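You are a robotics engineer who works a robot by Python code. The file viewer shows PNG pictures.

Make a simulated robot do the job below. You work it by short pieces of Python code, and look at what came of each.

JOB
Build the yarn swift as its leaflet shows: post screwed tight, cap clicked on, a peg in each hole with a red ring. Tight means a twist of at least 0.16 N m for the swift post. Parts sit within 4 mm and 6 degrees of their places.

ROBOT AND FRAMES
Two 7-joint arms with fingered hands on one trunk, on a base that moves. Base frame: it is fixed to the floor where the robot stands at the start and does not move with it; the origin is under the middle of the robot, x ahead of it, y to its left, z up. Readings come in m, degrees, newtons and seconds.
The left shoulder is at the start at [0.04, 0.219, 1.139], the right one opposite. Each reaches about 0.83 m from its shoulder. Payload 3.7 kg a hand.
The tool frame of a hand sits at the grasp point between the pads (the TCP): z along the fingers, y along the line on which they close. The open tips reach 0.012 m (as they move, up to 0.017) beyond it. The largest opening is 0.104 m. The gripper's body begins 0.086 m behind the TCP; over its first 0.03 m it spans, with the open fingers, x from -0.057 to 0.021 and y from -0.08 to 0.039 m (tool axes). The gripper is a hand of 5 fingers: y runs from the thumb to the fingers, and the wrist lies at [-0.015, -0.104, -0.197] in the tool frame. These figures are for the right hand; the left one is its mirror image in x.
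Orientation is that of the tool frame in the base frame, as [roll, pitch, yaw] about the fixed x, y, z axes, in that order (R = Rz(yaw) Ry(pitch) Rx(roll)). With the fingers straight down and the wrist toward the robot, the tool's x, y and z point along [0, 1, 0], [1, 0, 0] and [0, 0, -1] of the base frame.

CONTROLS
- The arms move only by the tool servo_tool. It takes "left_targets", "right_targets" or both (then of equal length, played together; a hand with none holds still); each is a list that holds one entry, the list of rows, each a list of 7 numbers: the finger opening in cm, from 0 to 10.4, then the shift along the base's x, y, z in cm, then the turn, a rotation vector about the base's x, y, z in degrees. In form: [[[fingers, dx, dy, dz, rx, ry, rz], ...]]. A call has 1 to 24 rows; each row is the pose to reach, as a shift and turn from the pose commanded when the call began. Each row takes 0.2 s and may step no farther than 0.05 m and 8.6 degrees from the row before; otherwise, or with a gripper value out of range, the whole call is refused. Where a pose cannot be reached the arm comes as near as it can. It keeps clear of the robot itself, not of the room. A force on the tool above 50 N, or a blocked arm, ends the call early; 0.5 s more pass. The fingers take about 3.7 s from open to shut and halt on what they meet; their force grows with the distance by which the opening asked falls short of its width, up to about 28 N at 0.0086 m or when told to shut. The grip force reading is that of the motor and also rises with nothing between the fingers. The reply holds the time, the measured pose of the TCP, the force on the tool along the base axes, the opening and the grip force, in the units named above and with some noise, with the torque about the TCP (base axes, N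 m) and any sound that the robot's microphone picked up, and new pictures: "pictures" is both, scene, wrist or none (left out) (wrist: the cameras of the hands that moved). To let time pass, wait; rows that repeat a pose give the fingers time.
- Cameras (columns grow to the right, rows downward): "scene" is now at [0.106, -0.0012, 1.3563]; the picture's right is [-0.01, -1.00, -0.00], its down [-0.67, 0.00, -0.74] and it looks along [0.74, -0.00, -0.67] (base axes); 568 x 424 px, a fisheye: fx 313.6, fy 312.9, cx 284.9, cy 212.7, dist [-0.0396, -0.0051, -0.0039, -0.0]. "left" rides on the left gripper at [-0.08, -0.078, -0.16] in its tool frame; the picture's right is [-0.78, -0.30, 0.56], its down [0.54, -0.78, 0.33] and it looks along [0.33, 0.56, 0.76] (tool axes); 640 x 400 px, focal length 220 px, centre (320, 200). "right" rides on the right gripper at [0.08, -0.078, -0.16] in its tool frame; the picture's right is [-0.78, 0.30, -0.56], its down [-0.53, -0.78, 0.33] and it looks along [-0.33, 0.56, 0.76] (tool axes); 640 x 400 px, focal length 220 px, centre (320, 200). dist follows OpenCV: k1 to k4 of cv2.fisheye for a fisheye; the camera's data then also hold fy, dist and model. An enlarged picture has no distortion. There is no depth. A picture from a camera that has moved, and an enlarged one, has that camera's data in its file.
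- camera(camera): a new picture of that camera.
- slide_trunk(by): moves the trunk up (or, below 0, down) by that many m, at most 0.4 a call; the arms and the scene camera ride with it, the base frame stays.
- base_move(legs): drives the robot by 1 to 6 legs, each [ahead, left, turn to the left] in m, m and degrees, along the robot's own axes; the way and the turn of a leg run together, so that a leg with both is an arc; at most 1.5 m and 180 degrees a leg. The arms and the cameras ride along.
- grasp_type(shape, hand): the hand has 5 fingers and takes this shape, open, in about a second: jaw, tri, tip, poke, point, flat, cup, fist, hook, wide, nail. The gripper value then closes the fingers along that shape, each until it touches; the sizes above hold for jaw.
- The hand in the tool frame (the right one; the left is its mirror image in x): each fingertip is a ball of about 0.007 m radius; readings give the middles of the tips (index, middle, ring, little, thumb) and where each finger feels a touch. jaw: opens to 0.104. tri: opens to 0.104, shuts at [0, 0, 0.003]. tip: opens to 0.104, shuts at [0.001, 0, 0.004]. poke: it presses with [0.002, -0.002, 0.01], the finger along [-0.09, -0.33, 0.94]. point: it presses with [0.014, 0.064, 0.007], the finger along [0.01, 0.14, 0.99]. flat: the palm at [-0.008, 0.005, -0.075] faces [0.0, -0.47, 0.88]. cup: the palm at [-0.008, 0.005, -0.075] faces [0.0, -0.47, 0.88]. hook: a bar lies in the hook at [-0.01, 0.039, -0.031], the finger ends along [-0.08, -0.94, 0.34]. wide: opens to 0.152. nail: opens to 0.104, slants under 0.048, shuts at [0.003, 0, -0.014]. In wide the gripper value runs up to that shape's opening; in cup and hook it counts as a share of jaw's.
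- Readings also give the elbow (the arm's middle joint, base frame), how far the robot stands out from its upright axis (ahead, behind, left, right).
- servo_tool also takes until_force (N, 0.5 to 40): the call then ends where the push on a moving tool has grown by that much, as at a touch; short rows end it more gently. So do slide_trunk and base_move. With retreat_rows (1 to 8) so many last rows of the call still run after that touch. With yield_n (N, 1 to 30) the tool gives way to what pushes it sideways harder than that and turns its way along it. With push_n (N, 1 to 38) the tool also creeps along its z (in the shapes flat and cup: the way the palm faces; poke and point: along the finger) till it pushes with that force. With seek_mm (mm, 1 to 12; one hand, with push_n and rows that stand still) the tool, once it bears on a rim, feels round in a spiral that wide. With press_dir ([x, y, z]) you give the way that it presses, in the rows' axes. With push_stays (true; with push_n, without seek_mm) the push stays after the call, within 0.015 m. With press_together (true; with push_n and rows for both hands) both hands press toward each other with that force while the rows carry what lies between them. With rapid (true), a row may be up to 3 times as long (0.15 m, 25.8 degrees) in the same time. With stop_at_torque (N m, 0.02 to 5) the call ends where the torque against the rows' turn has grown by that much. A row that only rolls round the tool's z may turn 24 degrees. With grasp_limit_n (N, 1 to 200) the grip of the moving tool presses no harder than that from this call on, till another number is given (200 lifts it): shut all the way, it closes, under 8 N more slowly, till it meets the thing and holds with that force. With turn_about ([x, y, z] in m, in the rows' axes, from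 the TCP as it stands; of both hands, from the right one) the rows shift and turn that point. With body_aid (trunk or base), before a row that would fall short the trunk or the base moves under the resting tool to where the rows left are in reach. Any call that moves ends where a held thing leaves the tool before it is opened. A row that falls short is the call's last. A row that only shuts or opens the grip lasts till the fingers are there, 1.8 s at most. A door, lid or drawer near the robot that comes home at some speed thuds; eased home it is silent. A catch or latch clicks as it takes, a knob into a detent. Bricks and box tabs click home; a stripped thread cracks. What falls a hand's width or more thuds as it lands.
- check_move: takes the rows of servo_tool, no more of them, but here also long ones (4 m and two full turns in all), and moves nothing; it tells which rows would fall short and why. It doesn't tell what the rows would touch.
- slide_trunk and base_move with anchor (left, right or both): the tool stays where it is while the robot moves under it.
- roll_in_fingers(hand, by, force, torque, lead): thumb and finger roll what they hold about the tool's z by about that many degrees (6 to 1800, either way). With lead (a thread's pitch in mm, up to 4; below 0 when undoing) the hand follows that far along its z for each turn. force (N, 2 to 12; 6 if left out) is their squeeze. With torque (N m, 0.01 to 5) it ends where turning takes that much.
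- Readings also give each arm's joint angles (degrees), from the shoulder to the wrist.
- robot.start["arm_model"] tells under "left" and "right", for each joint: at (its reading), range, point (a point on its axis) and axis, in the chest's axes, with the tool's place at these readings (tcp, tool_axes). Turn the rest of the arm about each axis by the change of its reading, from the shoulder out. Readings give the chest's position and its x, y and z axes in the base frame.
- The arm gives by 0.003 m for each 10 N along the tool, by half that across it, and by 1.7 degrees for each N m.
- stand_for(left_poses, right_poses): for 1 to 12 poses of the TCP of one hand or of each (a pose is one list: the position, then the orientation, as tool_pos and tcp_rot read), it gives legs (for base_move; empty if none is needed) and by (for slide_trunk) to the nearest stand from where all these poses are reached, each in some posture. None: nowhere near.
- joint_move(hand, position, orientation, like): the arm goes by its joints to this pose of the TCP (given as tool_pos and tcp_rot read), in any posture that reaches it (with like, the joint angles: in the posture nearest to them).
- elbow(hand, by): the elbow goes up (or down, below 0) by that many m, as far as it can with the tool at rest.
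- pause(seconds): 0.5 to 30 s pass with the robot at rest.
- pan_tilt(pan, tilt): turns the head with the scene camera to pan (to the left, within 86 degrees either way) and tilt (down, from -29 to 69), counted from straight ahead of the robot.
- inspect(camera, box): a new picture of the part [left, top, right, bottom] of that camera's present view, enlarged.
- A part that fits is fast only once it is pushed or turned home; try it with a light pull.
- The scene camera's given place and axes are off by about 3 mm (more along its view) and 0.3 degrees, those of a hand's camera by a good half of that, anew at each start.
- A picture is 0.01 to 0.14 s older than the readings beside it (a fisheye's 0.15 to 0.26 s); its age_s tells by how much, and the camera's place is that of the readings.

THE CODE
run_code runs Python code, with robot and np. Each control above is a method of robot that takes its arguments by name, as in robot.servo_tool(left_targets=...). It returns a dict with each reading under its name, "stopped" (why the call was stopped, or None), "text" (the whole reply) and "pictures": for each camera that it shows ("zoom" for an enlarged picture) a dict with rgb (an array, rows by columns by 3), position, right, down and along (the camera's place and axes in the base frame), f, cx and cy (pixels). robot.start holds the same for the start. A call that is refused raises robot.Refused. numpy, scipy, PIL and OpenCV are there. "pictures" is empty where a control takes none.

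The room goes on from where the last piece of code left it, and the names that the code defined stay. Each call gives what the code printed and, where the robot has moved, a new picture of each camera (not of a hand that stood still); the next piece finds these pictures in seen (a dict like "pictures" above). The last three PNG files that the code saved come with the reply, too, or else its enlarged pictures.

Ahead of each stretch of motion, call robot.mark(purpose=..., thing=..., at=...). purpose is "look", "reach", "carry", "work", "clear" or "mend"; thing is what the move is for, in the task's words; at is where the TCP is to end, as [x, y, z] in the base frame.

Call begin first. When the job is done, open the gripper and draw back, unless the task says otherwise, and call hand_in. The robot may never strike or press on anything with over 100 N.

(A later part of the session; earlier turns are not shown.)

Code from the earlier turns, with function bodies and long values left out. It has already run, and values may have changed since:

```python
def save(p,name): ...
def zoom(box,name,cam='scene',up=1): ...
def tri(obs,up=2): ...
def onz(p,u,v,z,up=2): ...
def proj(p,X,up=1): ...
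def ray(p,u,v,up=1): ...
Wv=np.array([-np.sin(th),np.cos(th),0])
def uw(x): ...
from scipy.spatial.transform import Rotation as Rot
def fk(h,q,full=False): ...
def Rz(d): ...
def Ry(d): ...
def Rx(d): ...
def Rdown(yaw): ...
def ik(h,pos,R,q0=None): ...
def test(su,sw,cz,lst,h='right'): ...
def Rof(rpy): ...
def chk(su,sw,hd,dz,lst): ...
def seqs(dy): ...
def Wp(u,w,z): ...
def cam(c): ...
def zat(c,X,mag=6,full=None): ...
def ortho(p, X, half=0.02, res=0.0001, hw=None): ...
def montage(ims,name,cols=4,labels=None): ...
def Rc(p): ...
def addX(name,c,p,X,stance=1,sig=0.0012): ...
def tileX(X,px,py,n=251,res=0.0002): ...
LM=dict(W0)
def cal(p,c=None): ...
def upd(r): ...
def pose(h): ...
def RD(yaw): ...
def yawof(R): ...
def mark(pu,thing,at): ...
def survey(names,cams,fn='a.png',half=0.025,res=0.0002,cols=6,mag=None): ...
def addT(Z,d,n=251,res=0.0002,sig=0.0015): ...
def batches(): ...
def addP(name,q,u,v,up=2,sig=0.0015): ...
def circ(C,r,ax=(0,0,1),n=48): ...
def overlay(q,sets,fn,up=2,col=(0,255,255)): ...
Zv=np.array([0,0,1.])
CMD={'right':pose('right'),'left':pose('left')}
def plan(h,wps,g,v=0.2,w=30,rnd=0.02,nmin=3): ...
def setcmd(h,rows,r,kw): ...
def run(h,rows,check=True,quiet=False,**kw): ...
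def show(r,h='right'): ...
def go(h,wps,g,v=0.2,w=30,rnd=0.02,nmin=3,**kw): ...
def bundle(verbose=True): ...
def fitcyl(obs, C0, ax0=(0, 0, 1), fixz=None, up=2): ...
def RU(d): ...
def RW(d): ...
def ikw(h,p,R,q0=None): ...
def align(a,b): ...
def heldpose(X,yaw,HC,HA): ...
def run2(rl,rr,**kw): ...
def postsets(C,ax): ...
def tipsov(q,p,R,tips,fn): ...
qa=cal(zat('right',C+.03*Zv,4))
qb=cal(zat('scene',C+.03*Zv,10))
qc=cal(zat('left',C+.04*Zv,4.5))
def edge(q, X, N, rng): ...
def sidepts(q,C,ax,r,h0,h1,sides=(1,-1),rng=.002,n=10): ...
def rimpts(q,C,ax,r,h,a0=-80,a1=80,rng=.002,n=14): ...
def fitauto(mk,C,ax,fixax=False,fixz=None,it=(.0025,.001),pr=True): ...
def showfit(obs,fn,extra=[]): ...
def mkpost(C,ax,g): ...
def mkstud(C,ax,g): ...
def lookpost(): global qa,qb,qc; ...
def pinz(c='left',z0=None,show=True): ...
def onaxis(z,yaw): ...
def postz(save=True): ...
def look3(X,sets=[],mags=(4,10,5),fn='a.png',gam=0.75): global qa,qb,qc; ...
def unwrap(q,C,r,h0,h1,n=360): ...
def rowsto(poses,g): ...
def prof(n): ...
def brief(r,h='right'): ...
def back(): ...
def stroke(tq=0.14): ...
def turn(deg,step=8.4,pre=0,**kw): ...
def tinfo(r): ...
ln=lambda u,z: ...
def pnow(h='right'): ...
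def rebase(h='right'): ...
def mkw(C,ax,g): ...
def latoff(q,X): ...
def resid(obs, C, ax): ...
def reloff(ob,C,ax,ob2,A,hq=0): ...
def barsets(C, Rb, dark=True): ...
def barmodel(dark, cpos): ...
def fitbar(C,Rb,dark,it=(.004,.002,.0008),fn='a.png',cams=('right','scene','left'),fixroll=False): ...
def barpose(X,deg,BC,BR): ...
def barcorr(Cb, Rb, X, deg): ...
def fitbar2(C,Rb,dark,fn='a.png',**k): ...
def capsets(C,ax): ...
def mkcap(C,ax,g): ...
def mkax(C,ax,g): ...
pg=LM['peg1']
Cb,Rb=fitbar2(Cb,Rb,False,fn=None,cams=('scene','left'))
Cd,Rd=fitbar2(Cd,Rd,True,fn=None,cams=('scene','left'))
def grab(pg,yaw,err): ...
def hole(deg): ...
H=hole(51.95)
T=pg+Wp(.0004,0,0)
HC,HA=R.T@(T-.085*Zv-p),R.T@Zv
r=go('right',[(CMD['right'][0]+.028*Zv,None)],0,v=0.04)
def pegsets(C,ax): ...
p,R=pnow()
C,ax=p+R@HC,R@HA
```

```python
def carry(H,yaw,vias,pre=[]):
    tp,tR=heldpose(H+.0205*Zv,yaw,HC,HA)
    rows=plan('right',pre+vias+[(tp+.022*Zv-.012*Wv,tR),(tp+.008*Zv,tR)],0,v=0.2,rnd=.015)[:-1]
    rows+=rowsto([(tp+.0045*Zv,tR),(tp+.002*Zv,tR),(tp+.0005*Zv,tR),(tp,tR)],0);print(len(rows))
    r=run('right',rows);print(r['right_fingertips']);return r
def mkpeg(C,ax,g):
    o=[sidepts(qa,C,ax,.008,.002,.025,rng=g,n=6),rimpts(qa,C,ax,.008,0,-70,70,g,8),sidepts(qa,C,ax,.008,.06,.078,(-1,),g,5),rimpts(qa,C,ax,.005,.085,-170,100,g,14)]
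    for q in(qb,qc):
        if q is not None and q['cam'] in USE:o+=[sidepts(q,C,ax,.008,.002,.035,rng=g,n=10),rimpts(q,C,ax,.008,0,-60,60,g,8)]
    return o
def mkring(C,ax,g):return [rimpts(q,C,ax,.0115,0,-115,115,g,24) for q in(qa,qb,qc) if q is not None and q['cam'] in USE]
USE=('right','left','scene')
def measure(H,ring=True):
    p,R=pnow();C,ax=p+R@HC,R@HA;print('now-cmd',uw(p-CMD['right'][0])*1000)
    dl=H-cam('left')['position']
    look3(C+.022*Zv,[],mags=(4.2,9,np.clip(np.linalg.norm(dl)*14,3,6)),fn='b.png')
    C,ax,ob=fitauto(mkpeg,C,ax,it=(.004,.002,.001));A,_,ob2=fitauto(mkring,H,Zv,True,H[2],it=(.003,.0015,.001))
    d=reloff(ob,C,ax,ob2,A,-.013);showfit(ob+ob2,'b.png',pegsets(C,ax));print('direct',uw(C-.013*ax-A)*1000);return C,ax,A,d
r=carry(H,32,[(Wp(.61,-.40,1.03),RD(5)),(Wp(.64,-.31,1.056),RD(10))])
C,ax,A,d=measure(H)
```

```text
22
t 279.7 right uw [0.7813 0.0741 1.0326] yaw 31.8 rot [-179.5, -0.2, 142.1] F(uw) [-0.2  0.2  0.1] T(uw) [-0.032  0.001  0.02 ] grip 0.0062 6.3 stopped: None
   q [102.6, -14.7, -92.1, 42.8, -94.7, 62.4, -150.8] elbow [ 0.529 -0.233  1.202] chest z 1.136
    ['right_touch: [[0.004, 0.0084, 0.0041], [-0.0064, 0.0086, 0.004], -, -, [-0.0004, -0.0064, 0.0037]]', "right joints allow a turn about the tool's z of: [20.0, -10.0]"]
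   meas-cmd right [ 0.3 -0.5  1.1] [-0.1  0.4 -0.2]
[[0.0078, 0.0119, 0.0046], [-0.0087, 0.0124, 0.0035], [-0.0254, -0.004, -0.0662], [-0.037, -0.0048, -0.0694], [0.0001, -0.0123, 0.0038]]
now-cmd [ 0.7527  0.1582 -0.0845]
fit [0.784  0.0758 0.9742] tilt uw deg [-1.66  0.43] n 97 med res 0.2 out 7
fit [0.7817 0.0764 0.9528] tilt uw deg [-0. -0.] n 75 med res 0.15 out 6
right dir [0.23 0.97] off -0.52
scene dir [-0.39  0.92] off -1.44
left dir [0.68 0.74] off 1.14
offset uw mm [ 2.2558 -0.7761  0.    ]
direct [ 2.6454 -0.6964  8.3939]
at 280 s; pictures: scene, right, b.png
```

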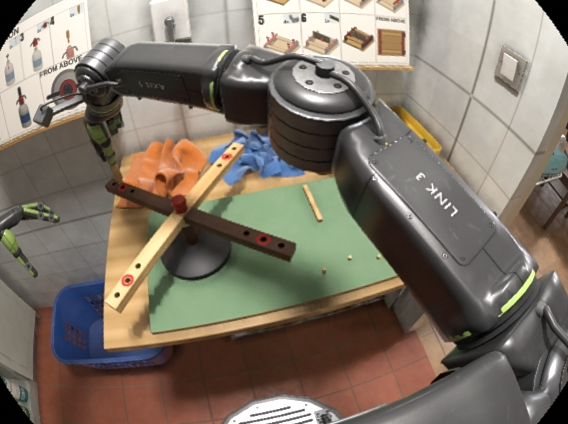

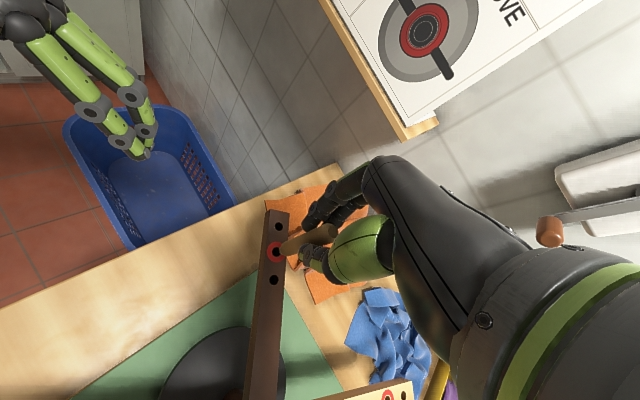

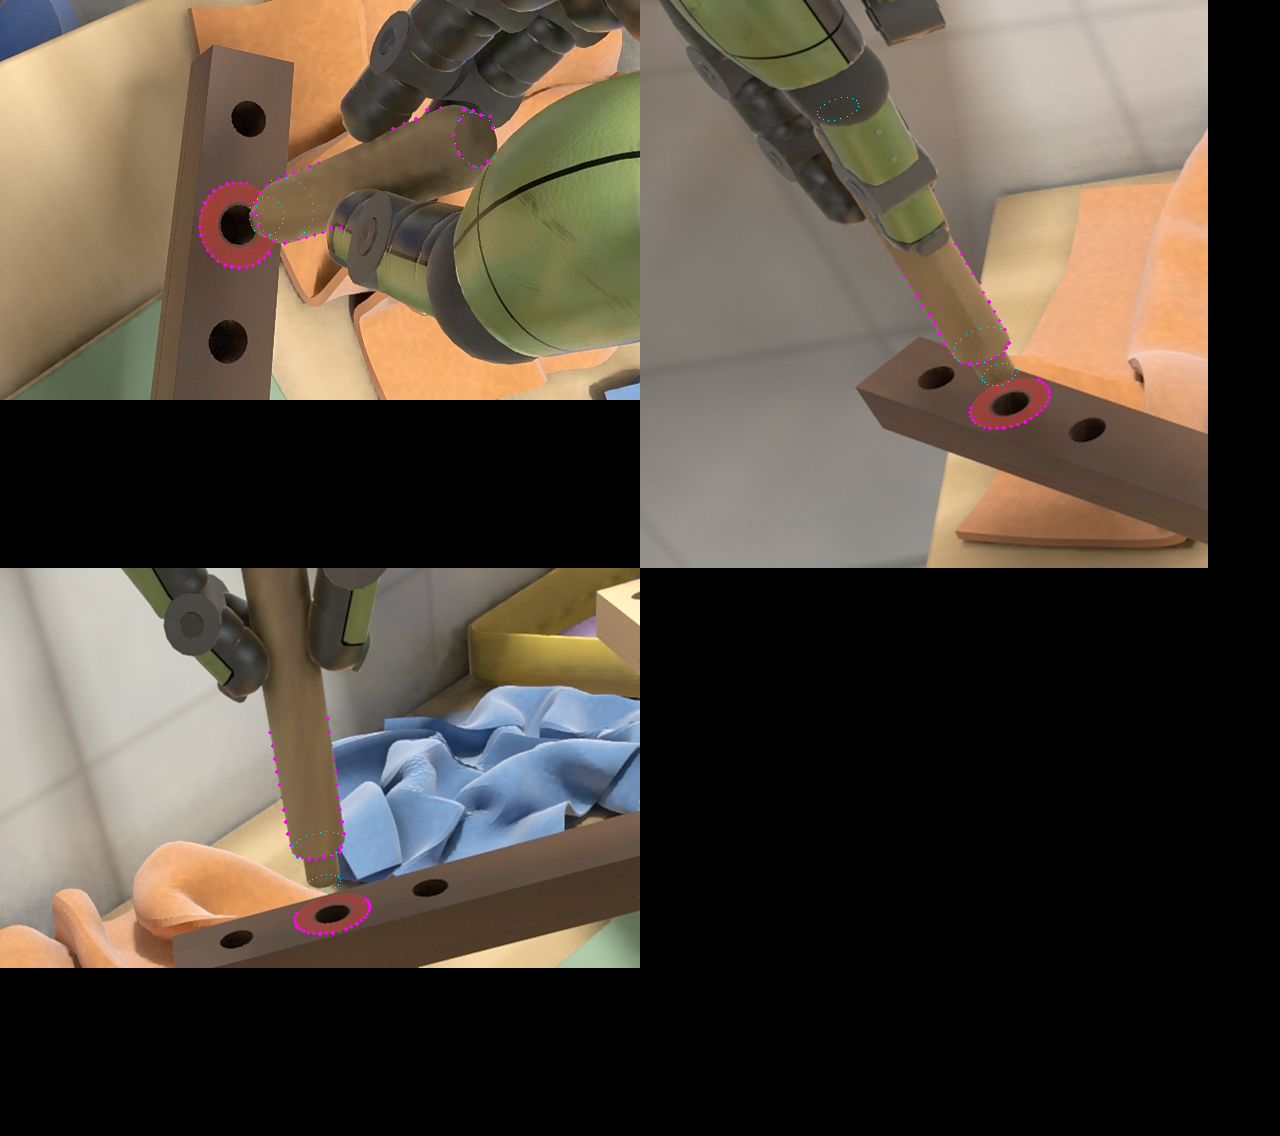

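```python
def insert(C,ax,A,d,over=.001):
    global HC,HA
    p,R=pnow();HC,HA=R.T@(C-p),R.T@ax
    p,R=CMD['right'];tip=C-.013*ax;dR=align(ax,Zv);p1=tip-d+dR@(p-tip);dz=C[2]-A[2]+over
    r=go('right',[(p1-.004*Zv,dR@R),(p1-dz*Zv,dR@R)],0,v=0.012,w=3,rnd=0,until_force=2.5)
    p,R=pnow();C,ax=p+R@HC,R@HA
    dl=A-cam('left')['position'];look3(C+.015*Zv,pegsets(C,ax)+[circ(A,.0115)],mags=(5,12,np.clip(np.linalg.norm(dl)*18,4,7)),fn='a.png');print(uw(C-A)*1000)
    return r
r=insert(C,ax,A,Wp(.0023,-.0008,0))
```

```text
t 282.7 right uw [0.7811 0.0743 1.0093] yaw 31.9 rot [-178.5, -1.0, 142.2] F(uw) [ 0.2 -0.7  1.6] T(uw) [ 0.033 -0.055  0.01 ] grip 0.0098 6.9 stopped: None
   q [100.3, -14.8, -92.8, 42.6, -94.9, 61.3, -150.8] elbow [ 0.529 -0.232  1.19 ] chest z 1.136
    ['right_touch: [[0.0059, 0.008, 0.0039], [-0.0059, 0.0078, 0.0045], -, -, [0.0004, -0.0055, 0.0027]]', "right joints allow a turn about the tool's z of: [20.0, -10.0]"]
   meas-cmd right [ 0.3 -0.5  0.1] [-0.2 -0.1 -0.1]
[ 0.6689  0.4055 -0.2031]
at 283 s; pictures: scene, right, a.png
```

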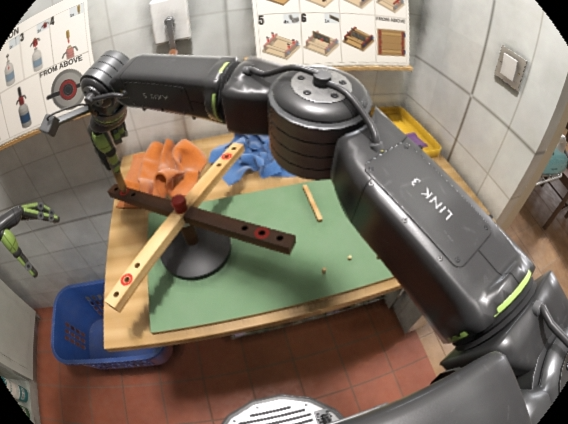

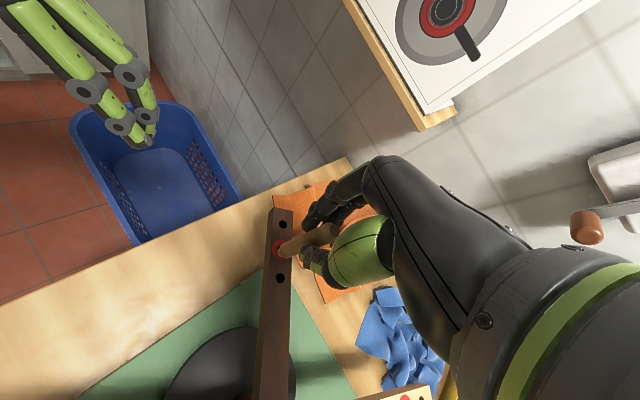

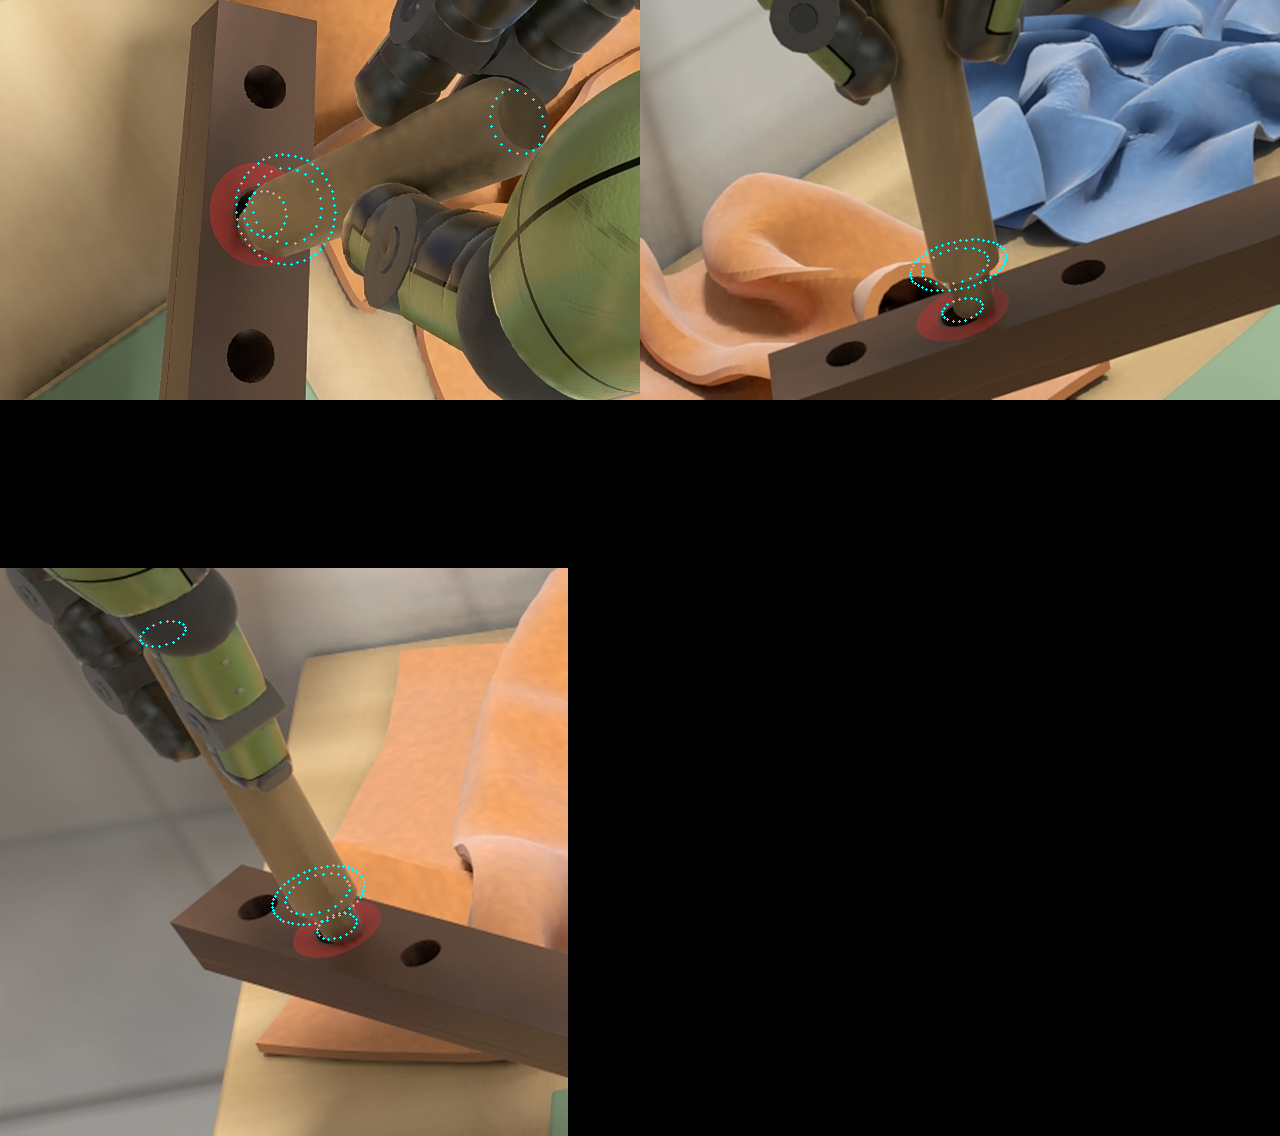

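```python
def mkpeg(C,ax,g):
    o=[sidepts(qa,C,ax,.008,.002,.025,rng=g,n=6),rimpts(qa,C,ax,.008,0,-70,70,g,8),sidepts(qa,C,ax,.008,.06,.078,(-1,),g,5),rimpts(qa,C,ax,.005,.085,-170,100,g,14)]
    for q in(qb,qc):
        if q is not None and q['cam'] in USE:o+=[sidepts(q,C,ax,.008,.002,.035,rng=g,n=10),rimpts(q,C,ax,.008,0,-60,60,g,8),sidepts(q,C,ax,.005,-.011,-.006,rng=min(g,.0015),n=5)]
    return o
p,R=pnow();C,ax=p+R@HC,R@HA
C,ax,ob=fitauto(mkpeg,C,ax,it=(.004,.002,.001))
rad=Rd[:,0];axr=Zv+.08*rad;axr/=np.linalg.norm(axr)
A2,_,ob2=fitauto(mkring,A-.013*Zv,axr,True,None,it=(.003,.0015,.001))
tip=C-.0125*ax;print('tip-hole (radial,tangential,z)',Rd.T@(tip-A2)*1000,'in tool',R.T@(C-p)*1000,R.T@ax,'before',HC*1000,HA)
qs=[cal(zat(c,A2+.003*Zv,m)) for c,m in(('right',14),('left',16),('scene',28))]
montage([np.clip(255*(q['rgb']/255.)**.6,0,255).astype(np.uint8) for q in qs],'a.png',2)
```

```text
fit [0.7807 0.075  0.9521] tilt uw deg [2.09 1.43] n 115 med res 0.12 out 7
fit [0.7822 0.0771 0.94  ] tilt uw deg [2.82 3.6 ] n 75 med res 0.11 out 8
tip-hole (radial,tangential,z) [-3.0615  0.0127 -0.4265] in tool [-0.9025  0.6579 57.7246] [ 0.0157  0.0164 -0.9997] before [-0.2824  2.9804 57.1827] [ 0.0216 -0.0303 -0.9993]
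at 283 s; pictures: a.png
```

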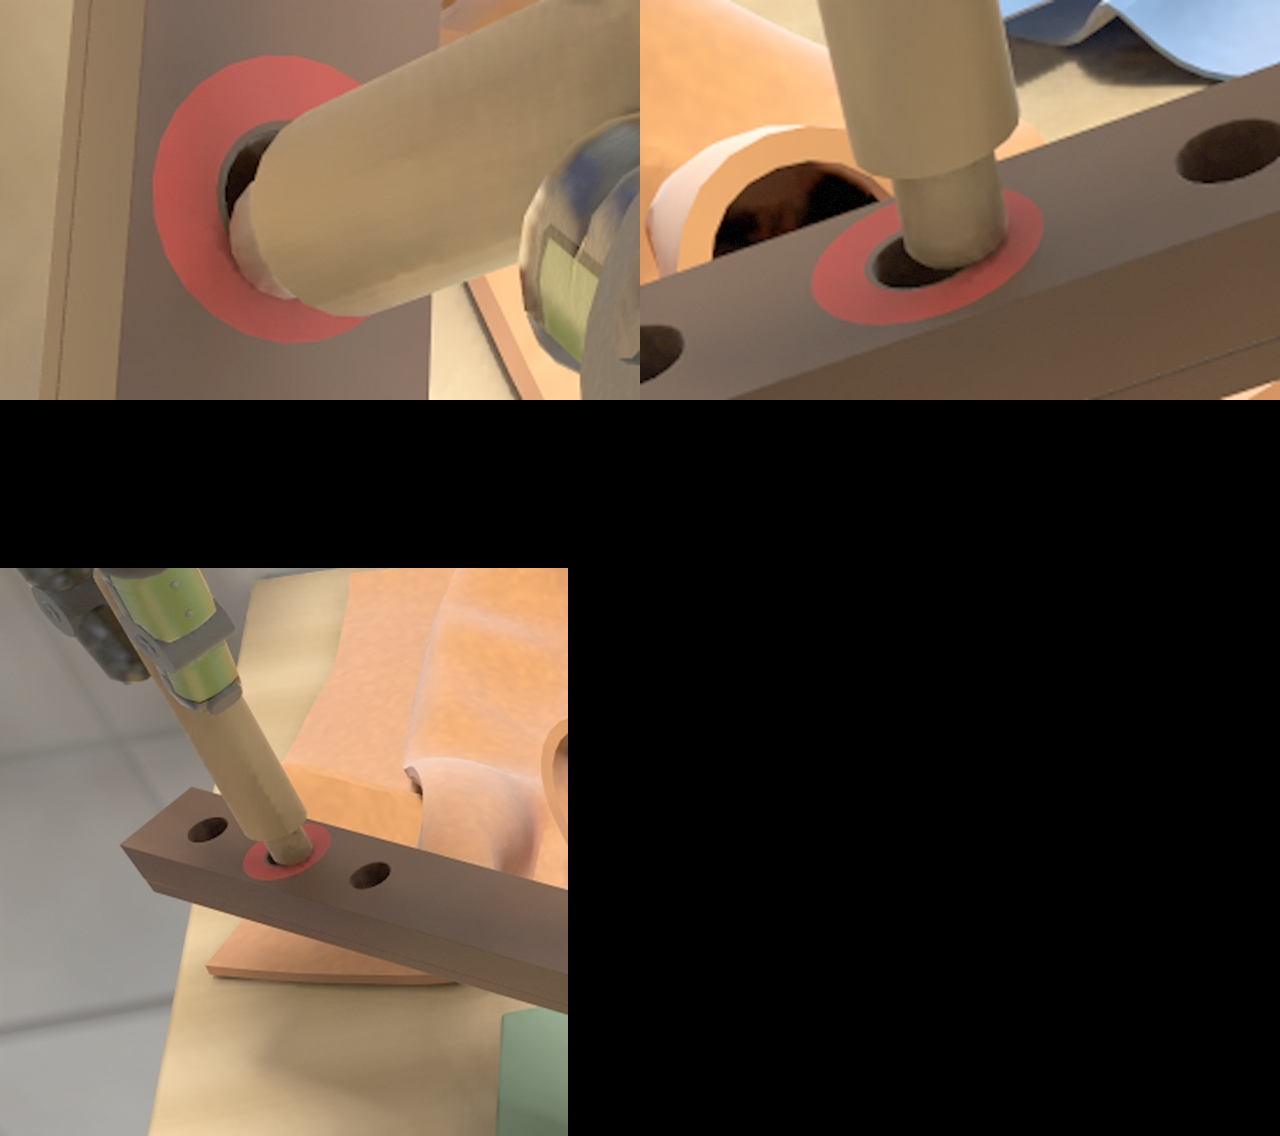

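```python
p,R=CMD['right'];rad=Rd[:,0]*[1,1,0]
mark('mend','peg',p+.003*rad)
r=run('right',rowsto([(p+z/1000*Zv+x/1000*rad,R) for z,x in[(2,.2),(5,.5),(7.5,1),(8.5,1.6),(8.5,2.2),(8.5,2.7),(8.5,3),(8.5,3)]],0))
def state(A,tiltdir):
    p,R=pnow();C,ax=p+R@HC,R@HA
    dl=A-cam('left')['position'];look3(C+.015*Zv,[],mags=(5,12,np.clip(np.linalg.norm(dl)*18,4,7)),fn='a.png')
    C,ax,ob=fitauto(mkpeg,C,ax,it=(.004,.002,.001))
    best=None
    for dz in(0,min(0,C[2]-.0125-A[2])):
        axr=Zv-dz/.16*tiltdir;axr/=np.linalg.norm(axr)
        A2,_,ob2=fitauto(mkring,A+dz*Zv,axr,True,None,it=(.003,.0015,.001),pr=False);n=sum(len(o[4]) for o in ob2)
        if best is None or n>best[0]:best=(n,A2,ob2)
    A2=best[1];tip=C-.0125*ax;tg=np.cross(Zv,tiltdir)
    print('ring',uw(A2),best[0],'tip-hole (radial,tangential,z)',(np.array([tiltdir,tg,Zv])@(tip-A2)*1000).round(2),'in tool',(R.T@(C-p)*1000).round(1),(R.T@ax).round(3))
    return C,ax,A2
p,R=pnow();HC,HA=np.array([-.0006,.0015,.0575]),np.array([.017,0,-1.])
C,ax,A2=state(A,rad)
```

```text
t 284.4 right uw [0.7825 0.0769 1.0179] yaw 31.9 rot [-178.5, -1.0, 142.2] F(uw) [-0.9 -0.2 -0.2] T(uw) [0.   0.   0.01] grip 0.0093 6.8 stopped: None
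   q [100.8, -16.2, -92.0, 39.6, -94.1, 62.1, -152.8] elbow [ 0.525 -0.226  1.19 ] chest z 1.136
    ['right_touch: [[0.0045, 0.0072, 0.0034], [-0.006, 0.0073, 0.004], -, -, [0.0, -0.006, 0.0028]]', "right joints allow a turn about the tool's z of: [20.0, -10.0]"]
   meas-cmd right [-0.1 -0.3  0.2] [-0.2 -0.1 -0.1]
fit [0.782  0.0772 0.9602] tilt uw deg [3.39 0.56] n 115 med res 0.17 out 15
ring [0.781  0.0761 0.9528] 72 tip-hole (radial,tangential,z) [ 0.99  0.34 -5.07] in tool [ 0.4  0.8 59.4] [-0.009  0.027 -1.   ]
at 284 s; pictures: scene, right, a.png
```

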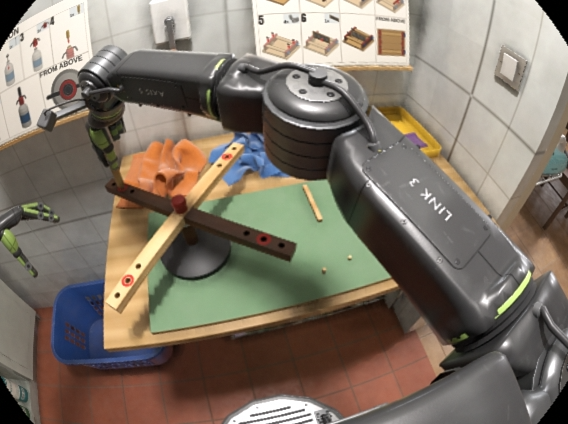

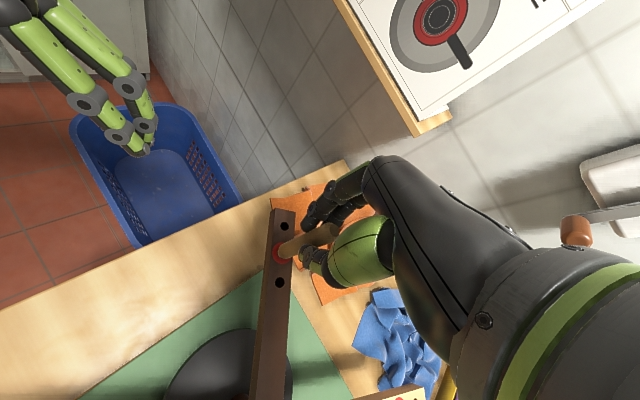

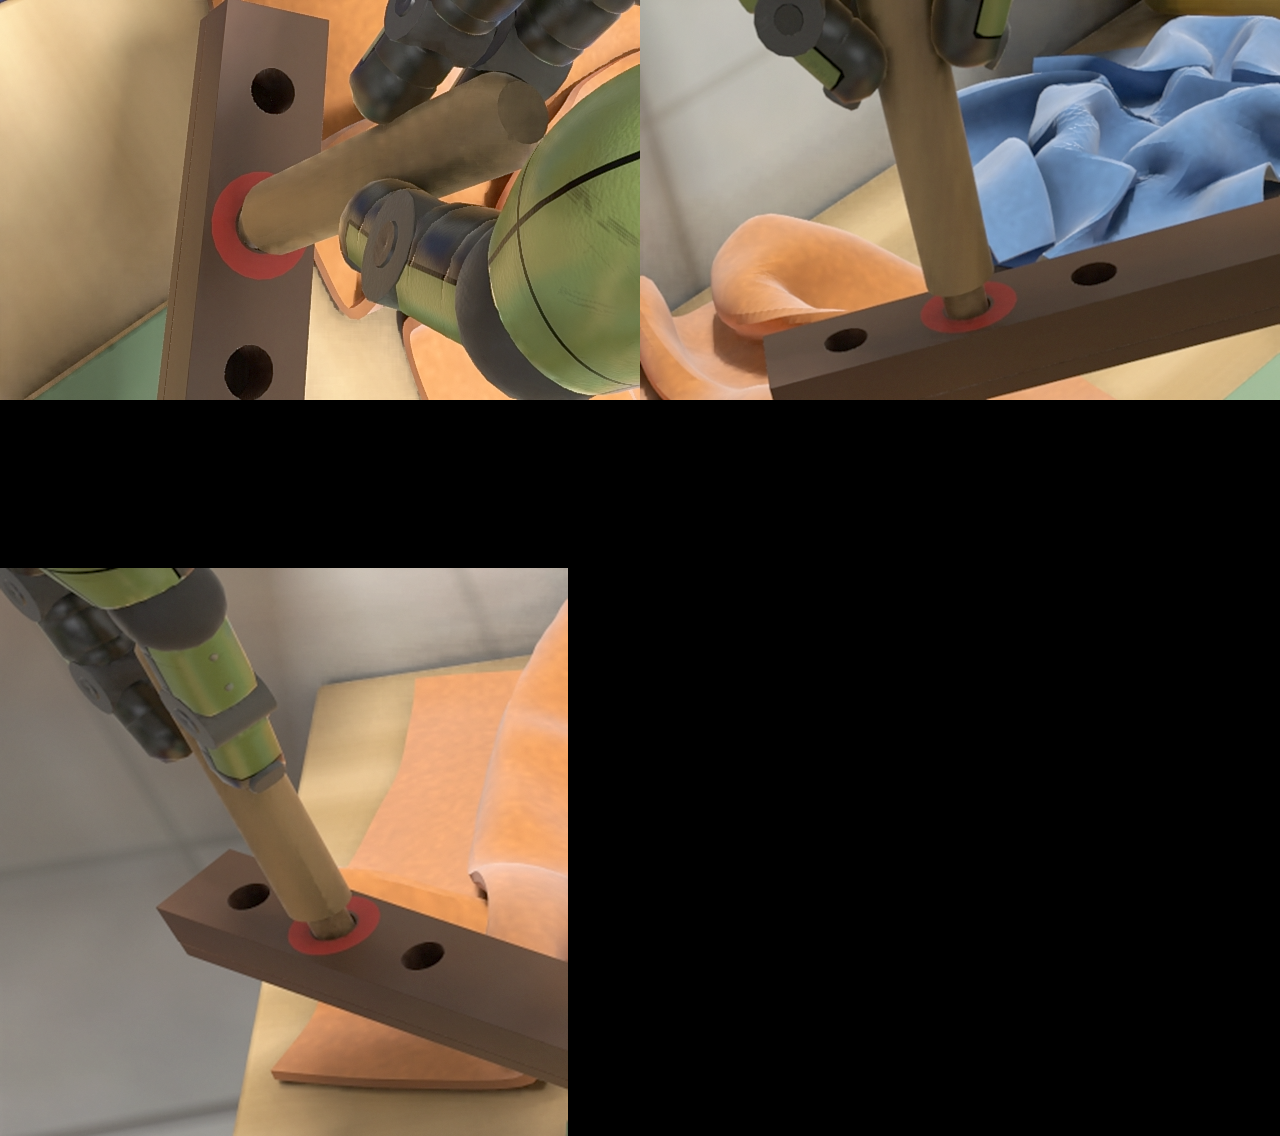

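```python
def seat(C,ax,A2,k=0.85,over=.001,back=.0004):
    global HC,HA
    p,R=pnow();HC,HA=R.T@(C-p),R.T@ax
    p,R=CMD['right'];piv=A2-.002*Zv;dR=Rot.from_rotvec(Rot.from_matrix(align(ax,Zv)).as_rotvec()*k).as_matrix();e=(C-.0125*ax-A2)*[1,1,0]
    p1=piv+dR@(p-piv)-e*.5;dz=C[2]-A2[2]+over
    return go('right',[(p1-.002*Zv,dR@R),(p1-dz*Zv,dR@R)],0,v=0.01,w=5,rnd=0,until_force=2.5)
mark('carry','peg',H+.058*Zv)
ax=np.array(Wp(np.radians(3.0),np.radians(1.2),1));ax/=np.linalg.norm(ax)
r=seat(C,ax,A2)
C,ax,A2=state(A2,rad)
```

```text
t 286.4 right uw [0.7808 0.0746 1.0087] yaw 32.0 rot [179.0, -1.1, 142.3] F(uw) [0.9 0.  0. ] T(uw) [ 0.003  0.009 -0.01 ] grip 0.0092 6.7 stopped: None
   q [100.5, -12.5, -93.8, 47.9, -97.3, 58.7, -146.6] elbow [ 0.532 -0.245  1.191] chest z 1.136
    ['right_touch: [[0.0051, 0.0069, 0.0026], [-0.0059, 0.0074, 0.0043], -, -, [-0.0002, -0.0061, 0.003]]', "right joints allow a turn about the tool's z of: [30.0, -10.0]"]
   meas-cmd right [ 1.3 -1.1 -0.6] [-0.   0.5 -0. ]
fit [0.7806 0.078  0.9496] tilt uw deg [ 2.01 -1.16] n 86 med res 0.2 out 11
ring [0.7787 0.0763 0.9539] 66 tip-hole (radial,tangential,z) [  2.43   0.06 -16.86] in tool [ 2.1  1.  60.7] [-0.021  0.034 -0.999]
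at 286 s; pictures: scene, right, a.png
```

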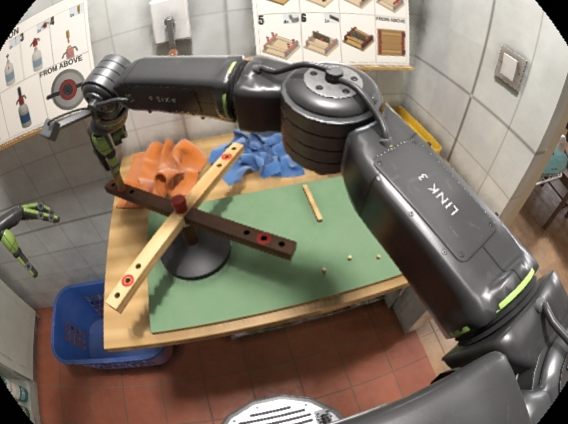

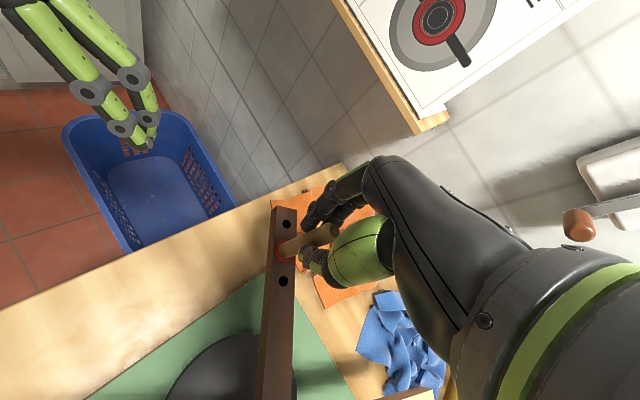

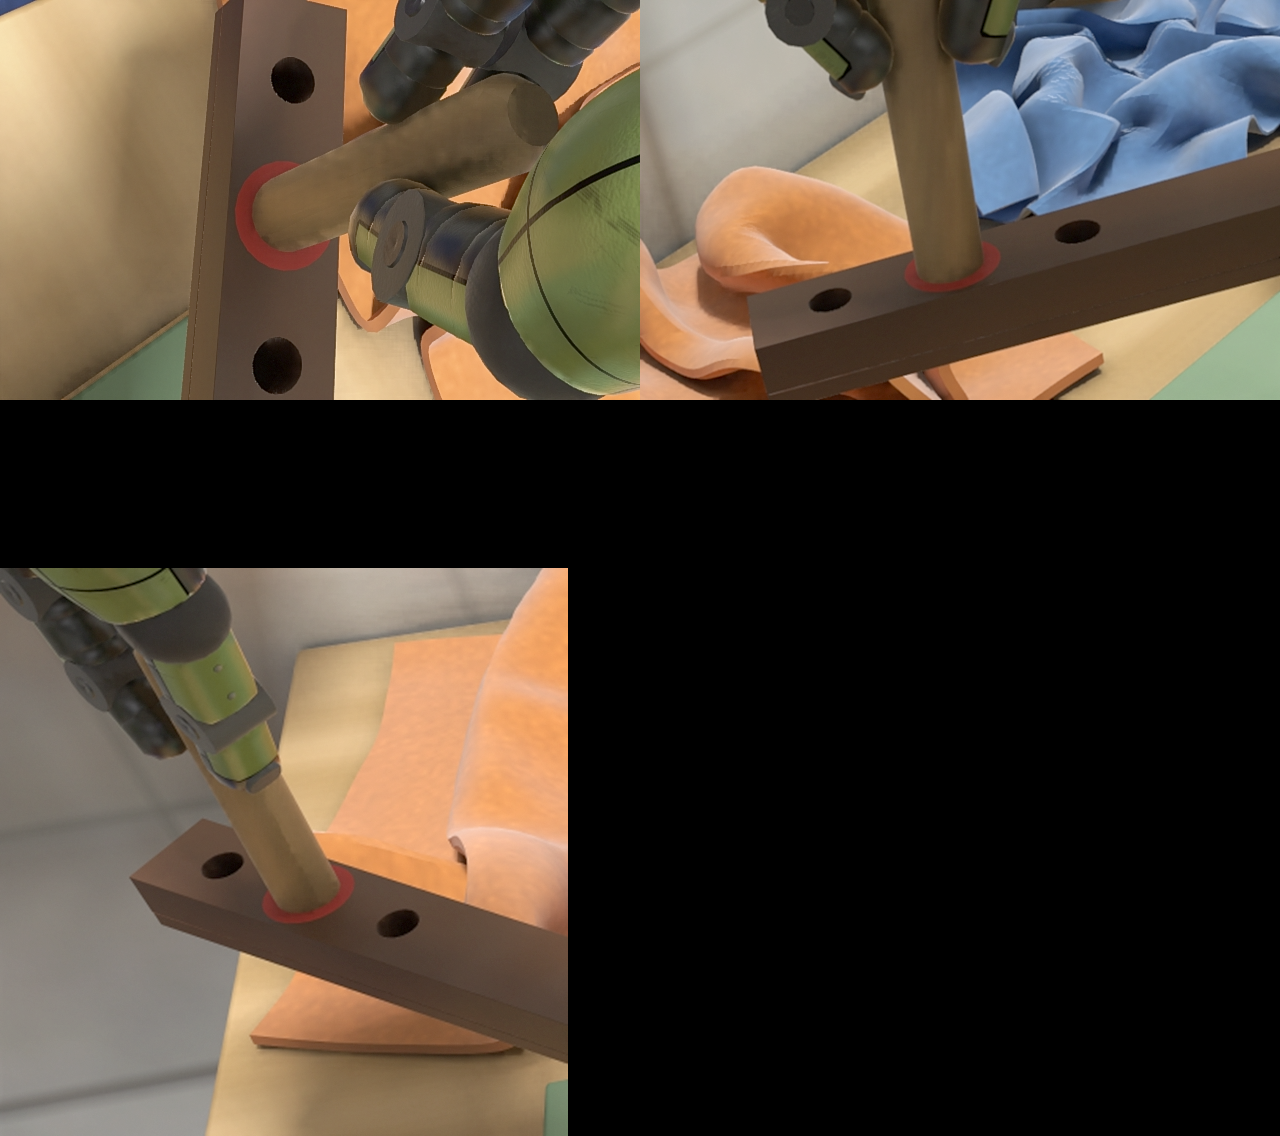

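```python
def leave(pg,yaw,vias):
    p,R=CMD['right']
    mark('clear','peg',p+.05*Zv)
    r=run('right',[[3.0,0,0,0,0,0,0]],quiet=True)
    mark('reach','peg',pg-.027*Zv)
    return go('right',[(p+.062*Zv,R)]+vias+[(pg+.06*Zv+.008*Wv,RD(yaw)),(pg+.018*Zv,RD(yaw))],3.0,v=0.2,rnd=.012)
pg=LM['peg2']
r=leave(pg,-3,[(Wp(.75,0,1.075),RD(26)),(Wp(.63,-.33,1.04),RD(5))])
look3(pg-.04*Zv,pegsets(pg-.085*Zv,Zv),mags=(4,10,8),gam=.7,fn='b.png')
Cb,Rb=fitbar2(Cb,Rb,False,fn=None,cams=('scene','left'))
Cd,Rd=fitbar2(Cd,Rd,True,fn='a.png',cams=('scene','left'))
```

```text
meas-cmd right [ 1.4 -1.  -0.5] [-0.   0.5 -0. ]
t 293.3 right uw [ 0.5881 -0.5172  0.9475] yaw -2.8 rot [180.0, -0.3, 107.5] F(uw) [-0.4 -0.2 -0.3] T(uw) [ 0.038 -0.014 -0.02 ] grip 0.03 0.0 stopped: None
   q [107.3, 96.6, -103.4, 124.9, -109.7, 62.8, -144.6] elbow [ 0.215 -0.648  1.123] chest z 1.1332
    ["right joints allow a turn about the tool's z of: [330.0, -10.0]"]
   meas-cmd right [ 1.4  0.5 -1. ] [0.3 0.1 0.2]
bar [ 0.6829 -0.05    0.9526] dir 142.00 pitch -0.03 roll 0.08 n 449 med 0.1
  in tool [470.   72.5  -3.9] len [ 0.576 -0.817  0.003] up [ 0.004 -0.002 -1.   ]
bar [ 0.6829 -0.0501  0.9526] dir 142.00 pitch -0.03 roll 0.03 n 446 med 0.08
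  in tool [470.   72.5  -3.9] len [ 0.577 -0.817  0.004] up [ 0.003 -0.002 -1.   ]
bar [ 0.6829 -0.0497  0.9529] dir 52.64 pitch -0.14 roll -0.19 n 373 med 0.15
  in tool [470.3  72.5  -4.2] len [0.823 0.567 0.003] up [ 0.006 -0.003 -1.   ]
bar [ 0.683  -0.0497  0.9529] dir 52.62 pitch -0.13 roll -0.29 n 363 med 0.09
  in tool [470.4  72.6  -4.2] len [0.823 0.568 0.003] up [ 0.007 -0.005 -1.   ]
at 293 s; pictures: scene, right, b.png, a.png
```

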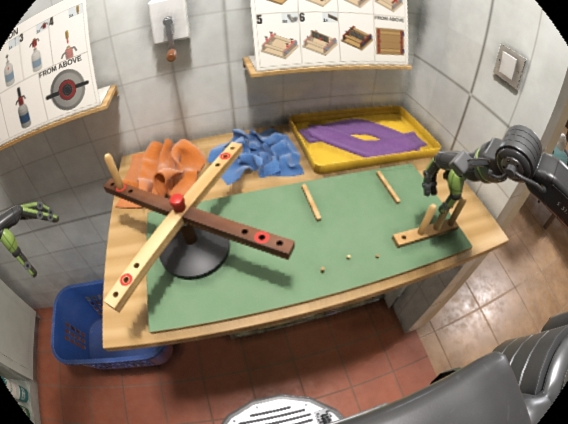

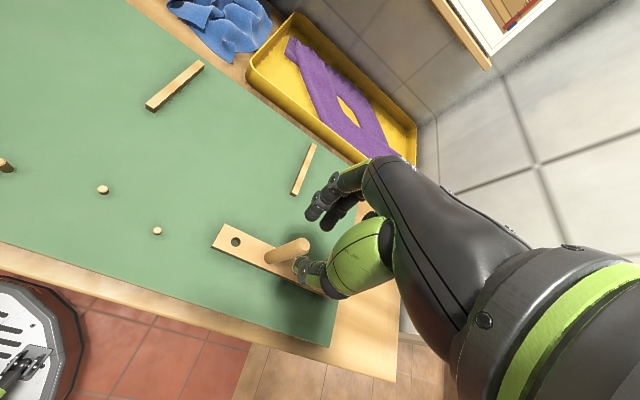

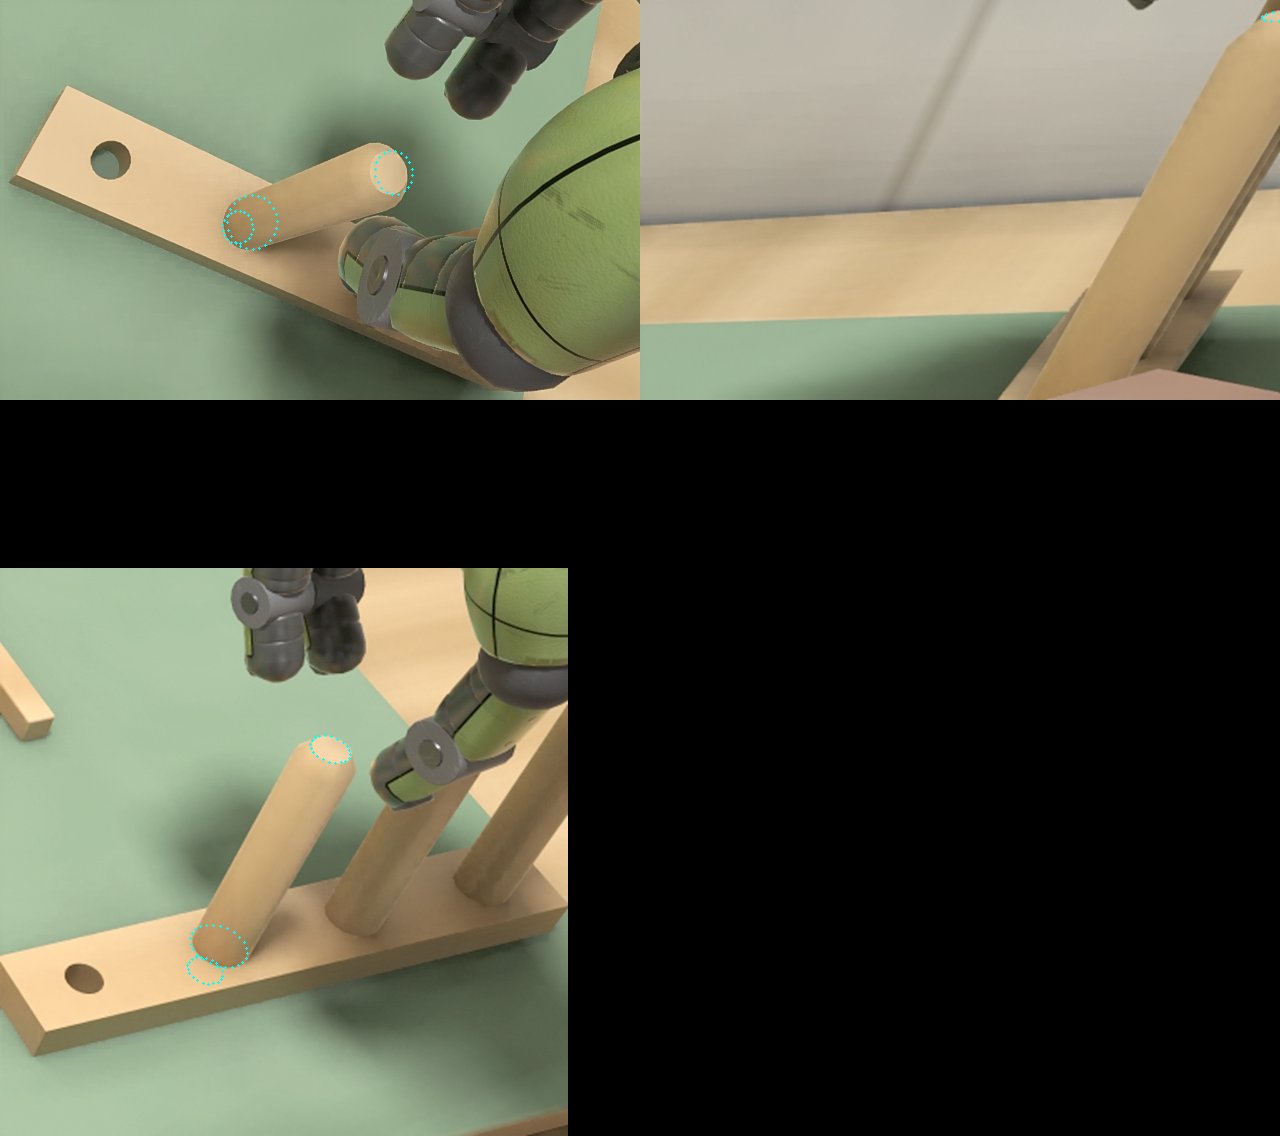

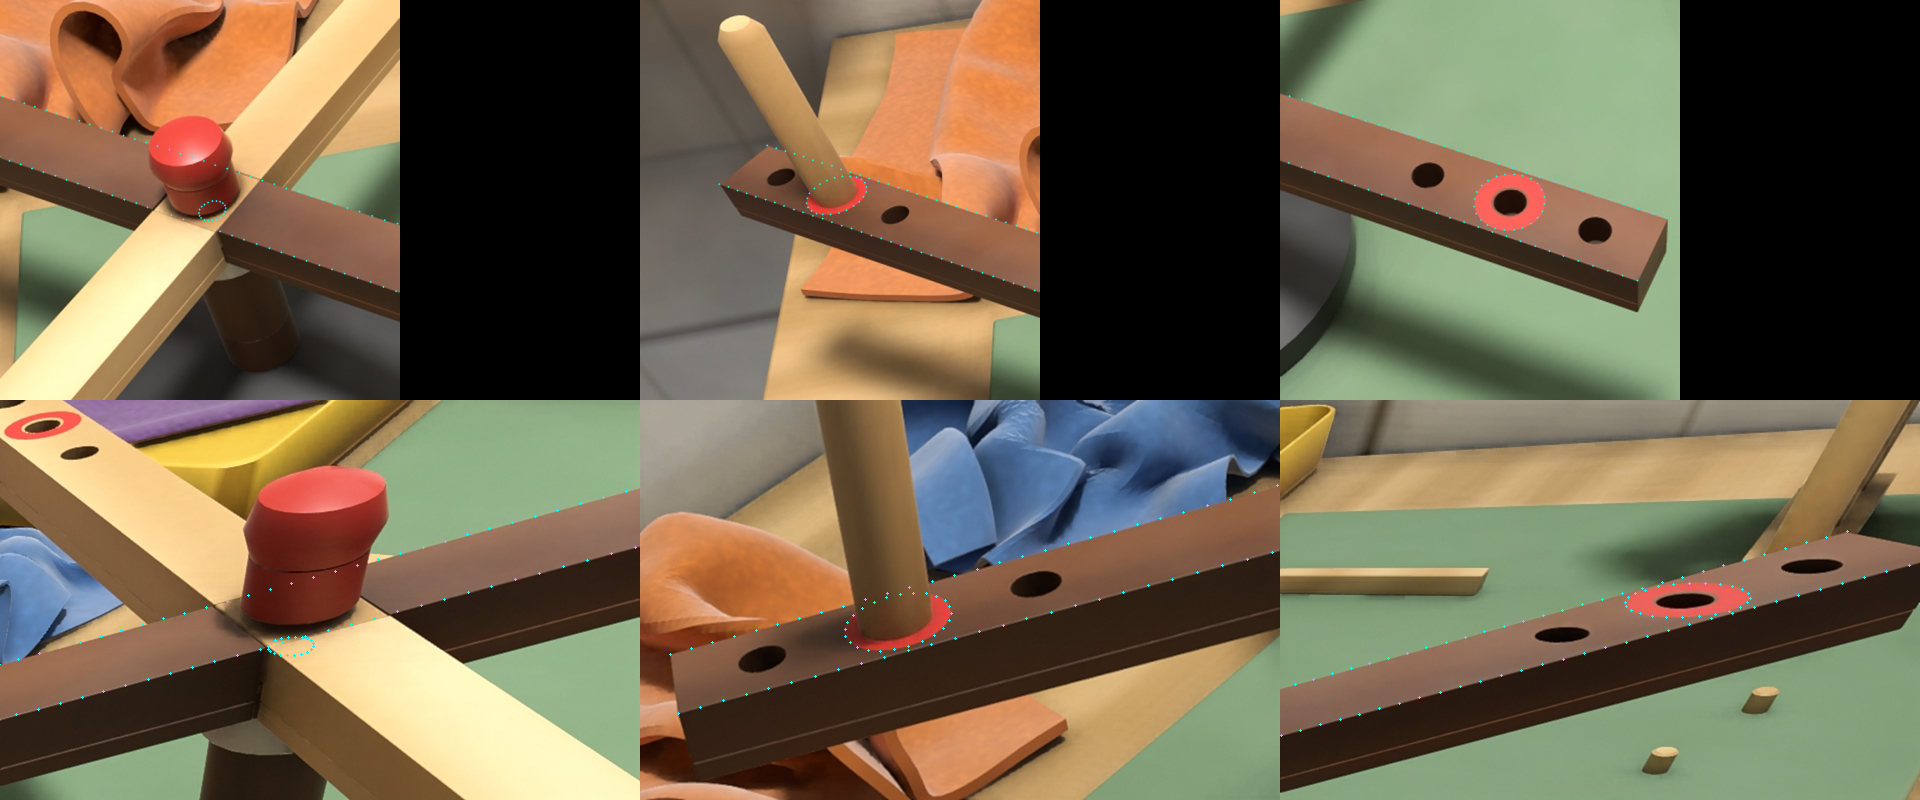

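```python
def ringpos(C,Rb,s):X=C+s*.16*Rb[:,0];X[2]=.9528;return X
def carry(H,yaw,vias,pre=[]):
    tp,tR=heldpose(H+.0165*Zv,yaw,HC,HA)
    rows=plan('right',pre+vias+[(tp+.022*Zv-.012*Wv,tR),(tp+.007*Zv,tR)],0,v=0.2,rnd=.012)[:-1]
    rows+=rowsto([(tp+.004*Zv,tR),(tp+.002*Zv,tR),(tp+.0008*Zv,tR),(tp+.0002*Zv,tR),(tp,tR)],0);print(len(rows))
    r=run('right',rows);print(r['right_fingertips']);return r
def pull(pg,H):
    global HC,HA
    mark('carry','peg',H+.058*Zv)
    p,R=pnow();HC,HA=R.T@(pg+Wp(.0004,0,0)-.085*Zv-p),R.T@Zv;print(HC*1000)
    return run('right',[[0,0,0,z,0,0,0] for z in(.2,.7,1.5,2.6)],quiet=True)
r=grab(pg,-3,Wp(.001,.0003,0));assert all(r['right_touch'][i] is not None for i in(0,1,4))
H=ringpos(Cb,Rb,1);rad=Rb[:,0]*[1,1,0]
r=pull(pg,H);assert not r['stopped']
r=carry(H,48,[(Wp(.585,-.47,1.02),RD(2)),(Wp(.58,-.36,1.05),RD(12))])
C,ax,A,d=measure(H)
```

```text
t 296.7 right uw [ 0.5847 -0.5173  0.9035] yaw -2.9 rot [179.9, -0.4, 107.4] F(uw) [-0.6  0.3  0.1] T(uw) [ 0.002 -0.022 -0.03 ] grip 0.0077 5.2 stopped: None
   q [101.9, 97.1, -107.7, 124.8, -116.5, 54.9, -141.4] elbow [ 0.212 -0.647  1.123] chest z 1.1332
    ['left_mean force: [-0.17, 0.02, 0.16]', 'right_mean force: [-0.05, 0.09, -0.15]', 'right_touch: [[0.0057, 0.0082, 0.0039], [-0.0045, 0.004, 0.0057], -, -, [0.0009, -0.0076, 0.0033]]', "right joints allow a turn about the tool's z of: [330.0, -10.0]"]
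   meas-cmd right [0.5 0.5 0. ] [0.4 0.  0.1]
[[0.0091, 0.0134, 0.0044], [-0.0088, 0.0069, 0.0045], [-0.0251, -0.0066, -0.0618], [-0.0362, -0.0071, -0.0681], [-0.0001, -0.0129, 0.0035]]
[ 0.0113  2.5946 57.2964]
   meas-cmd right [-0.9  1.  -0.8] [0.4 0.1 0.1]
23
t 303.3 right uw [0.5556 0.0473 1.026 ] yaw 48.1 rot [-179.7, 0.0, 158.4] F(uw) [-0.5 -0.1  0. ] T(uw) [ 0.023  0.034 -0.05 ] grip 0.0066 6.3 stopped: None
   q [112.0, 3.9, -92.9, 105.7, -101.2, 61.9, -118.3] elbow [ 0.529 -0.333  1.254] chest z 1.1342
    ['right_touch: [[0.0057, 0.0093, 0.0044], [-0.0041, 0.0041, 0.0058], -, -, [0.0008, -0.0058, 0.0034]]', "right joints allow a turn about the tool's z of: [70.0, -30.0]"]
   meas-cmd right [ 0.3  0.8 -0.6] [-0.2 -0.1  0.1]
[[0.0072, 0.014, 0.0037], [-0.0088, 0.0069, 0.0045], [-0.0251, -0.0039, -0.0644], [-0.0369, -0.0055, -0.0704], [-0.0001, -0.0129, 0.0035]]
now-cmd [1.3025 0.4001 0.006 ]
fit [0.5556 0.0487 0.9688] tilt uw deg [-1.79  2.13] n 111 med res 0.13 out 19
fit [0.5568 0.048  0.9528] tilt uw deg [0. 0.] n 67 med res 0.23 out 0
right dir [-0.05  1.  ] off 0.54
scene dir [-0.56  0.83] off 0.29
left dir [1.   0.02] off -0.87
offset uw mm [-0.7156  0.2416  0.    ]
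direct [-0.8579  0.1822  3.0258]
at 303 s; pictures: scene, right, b.png
```

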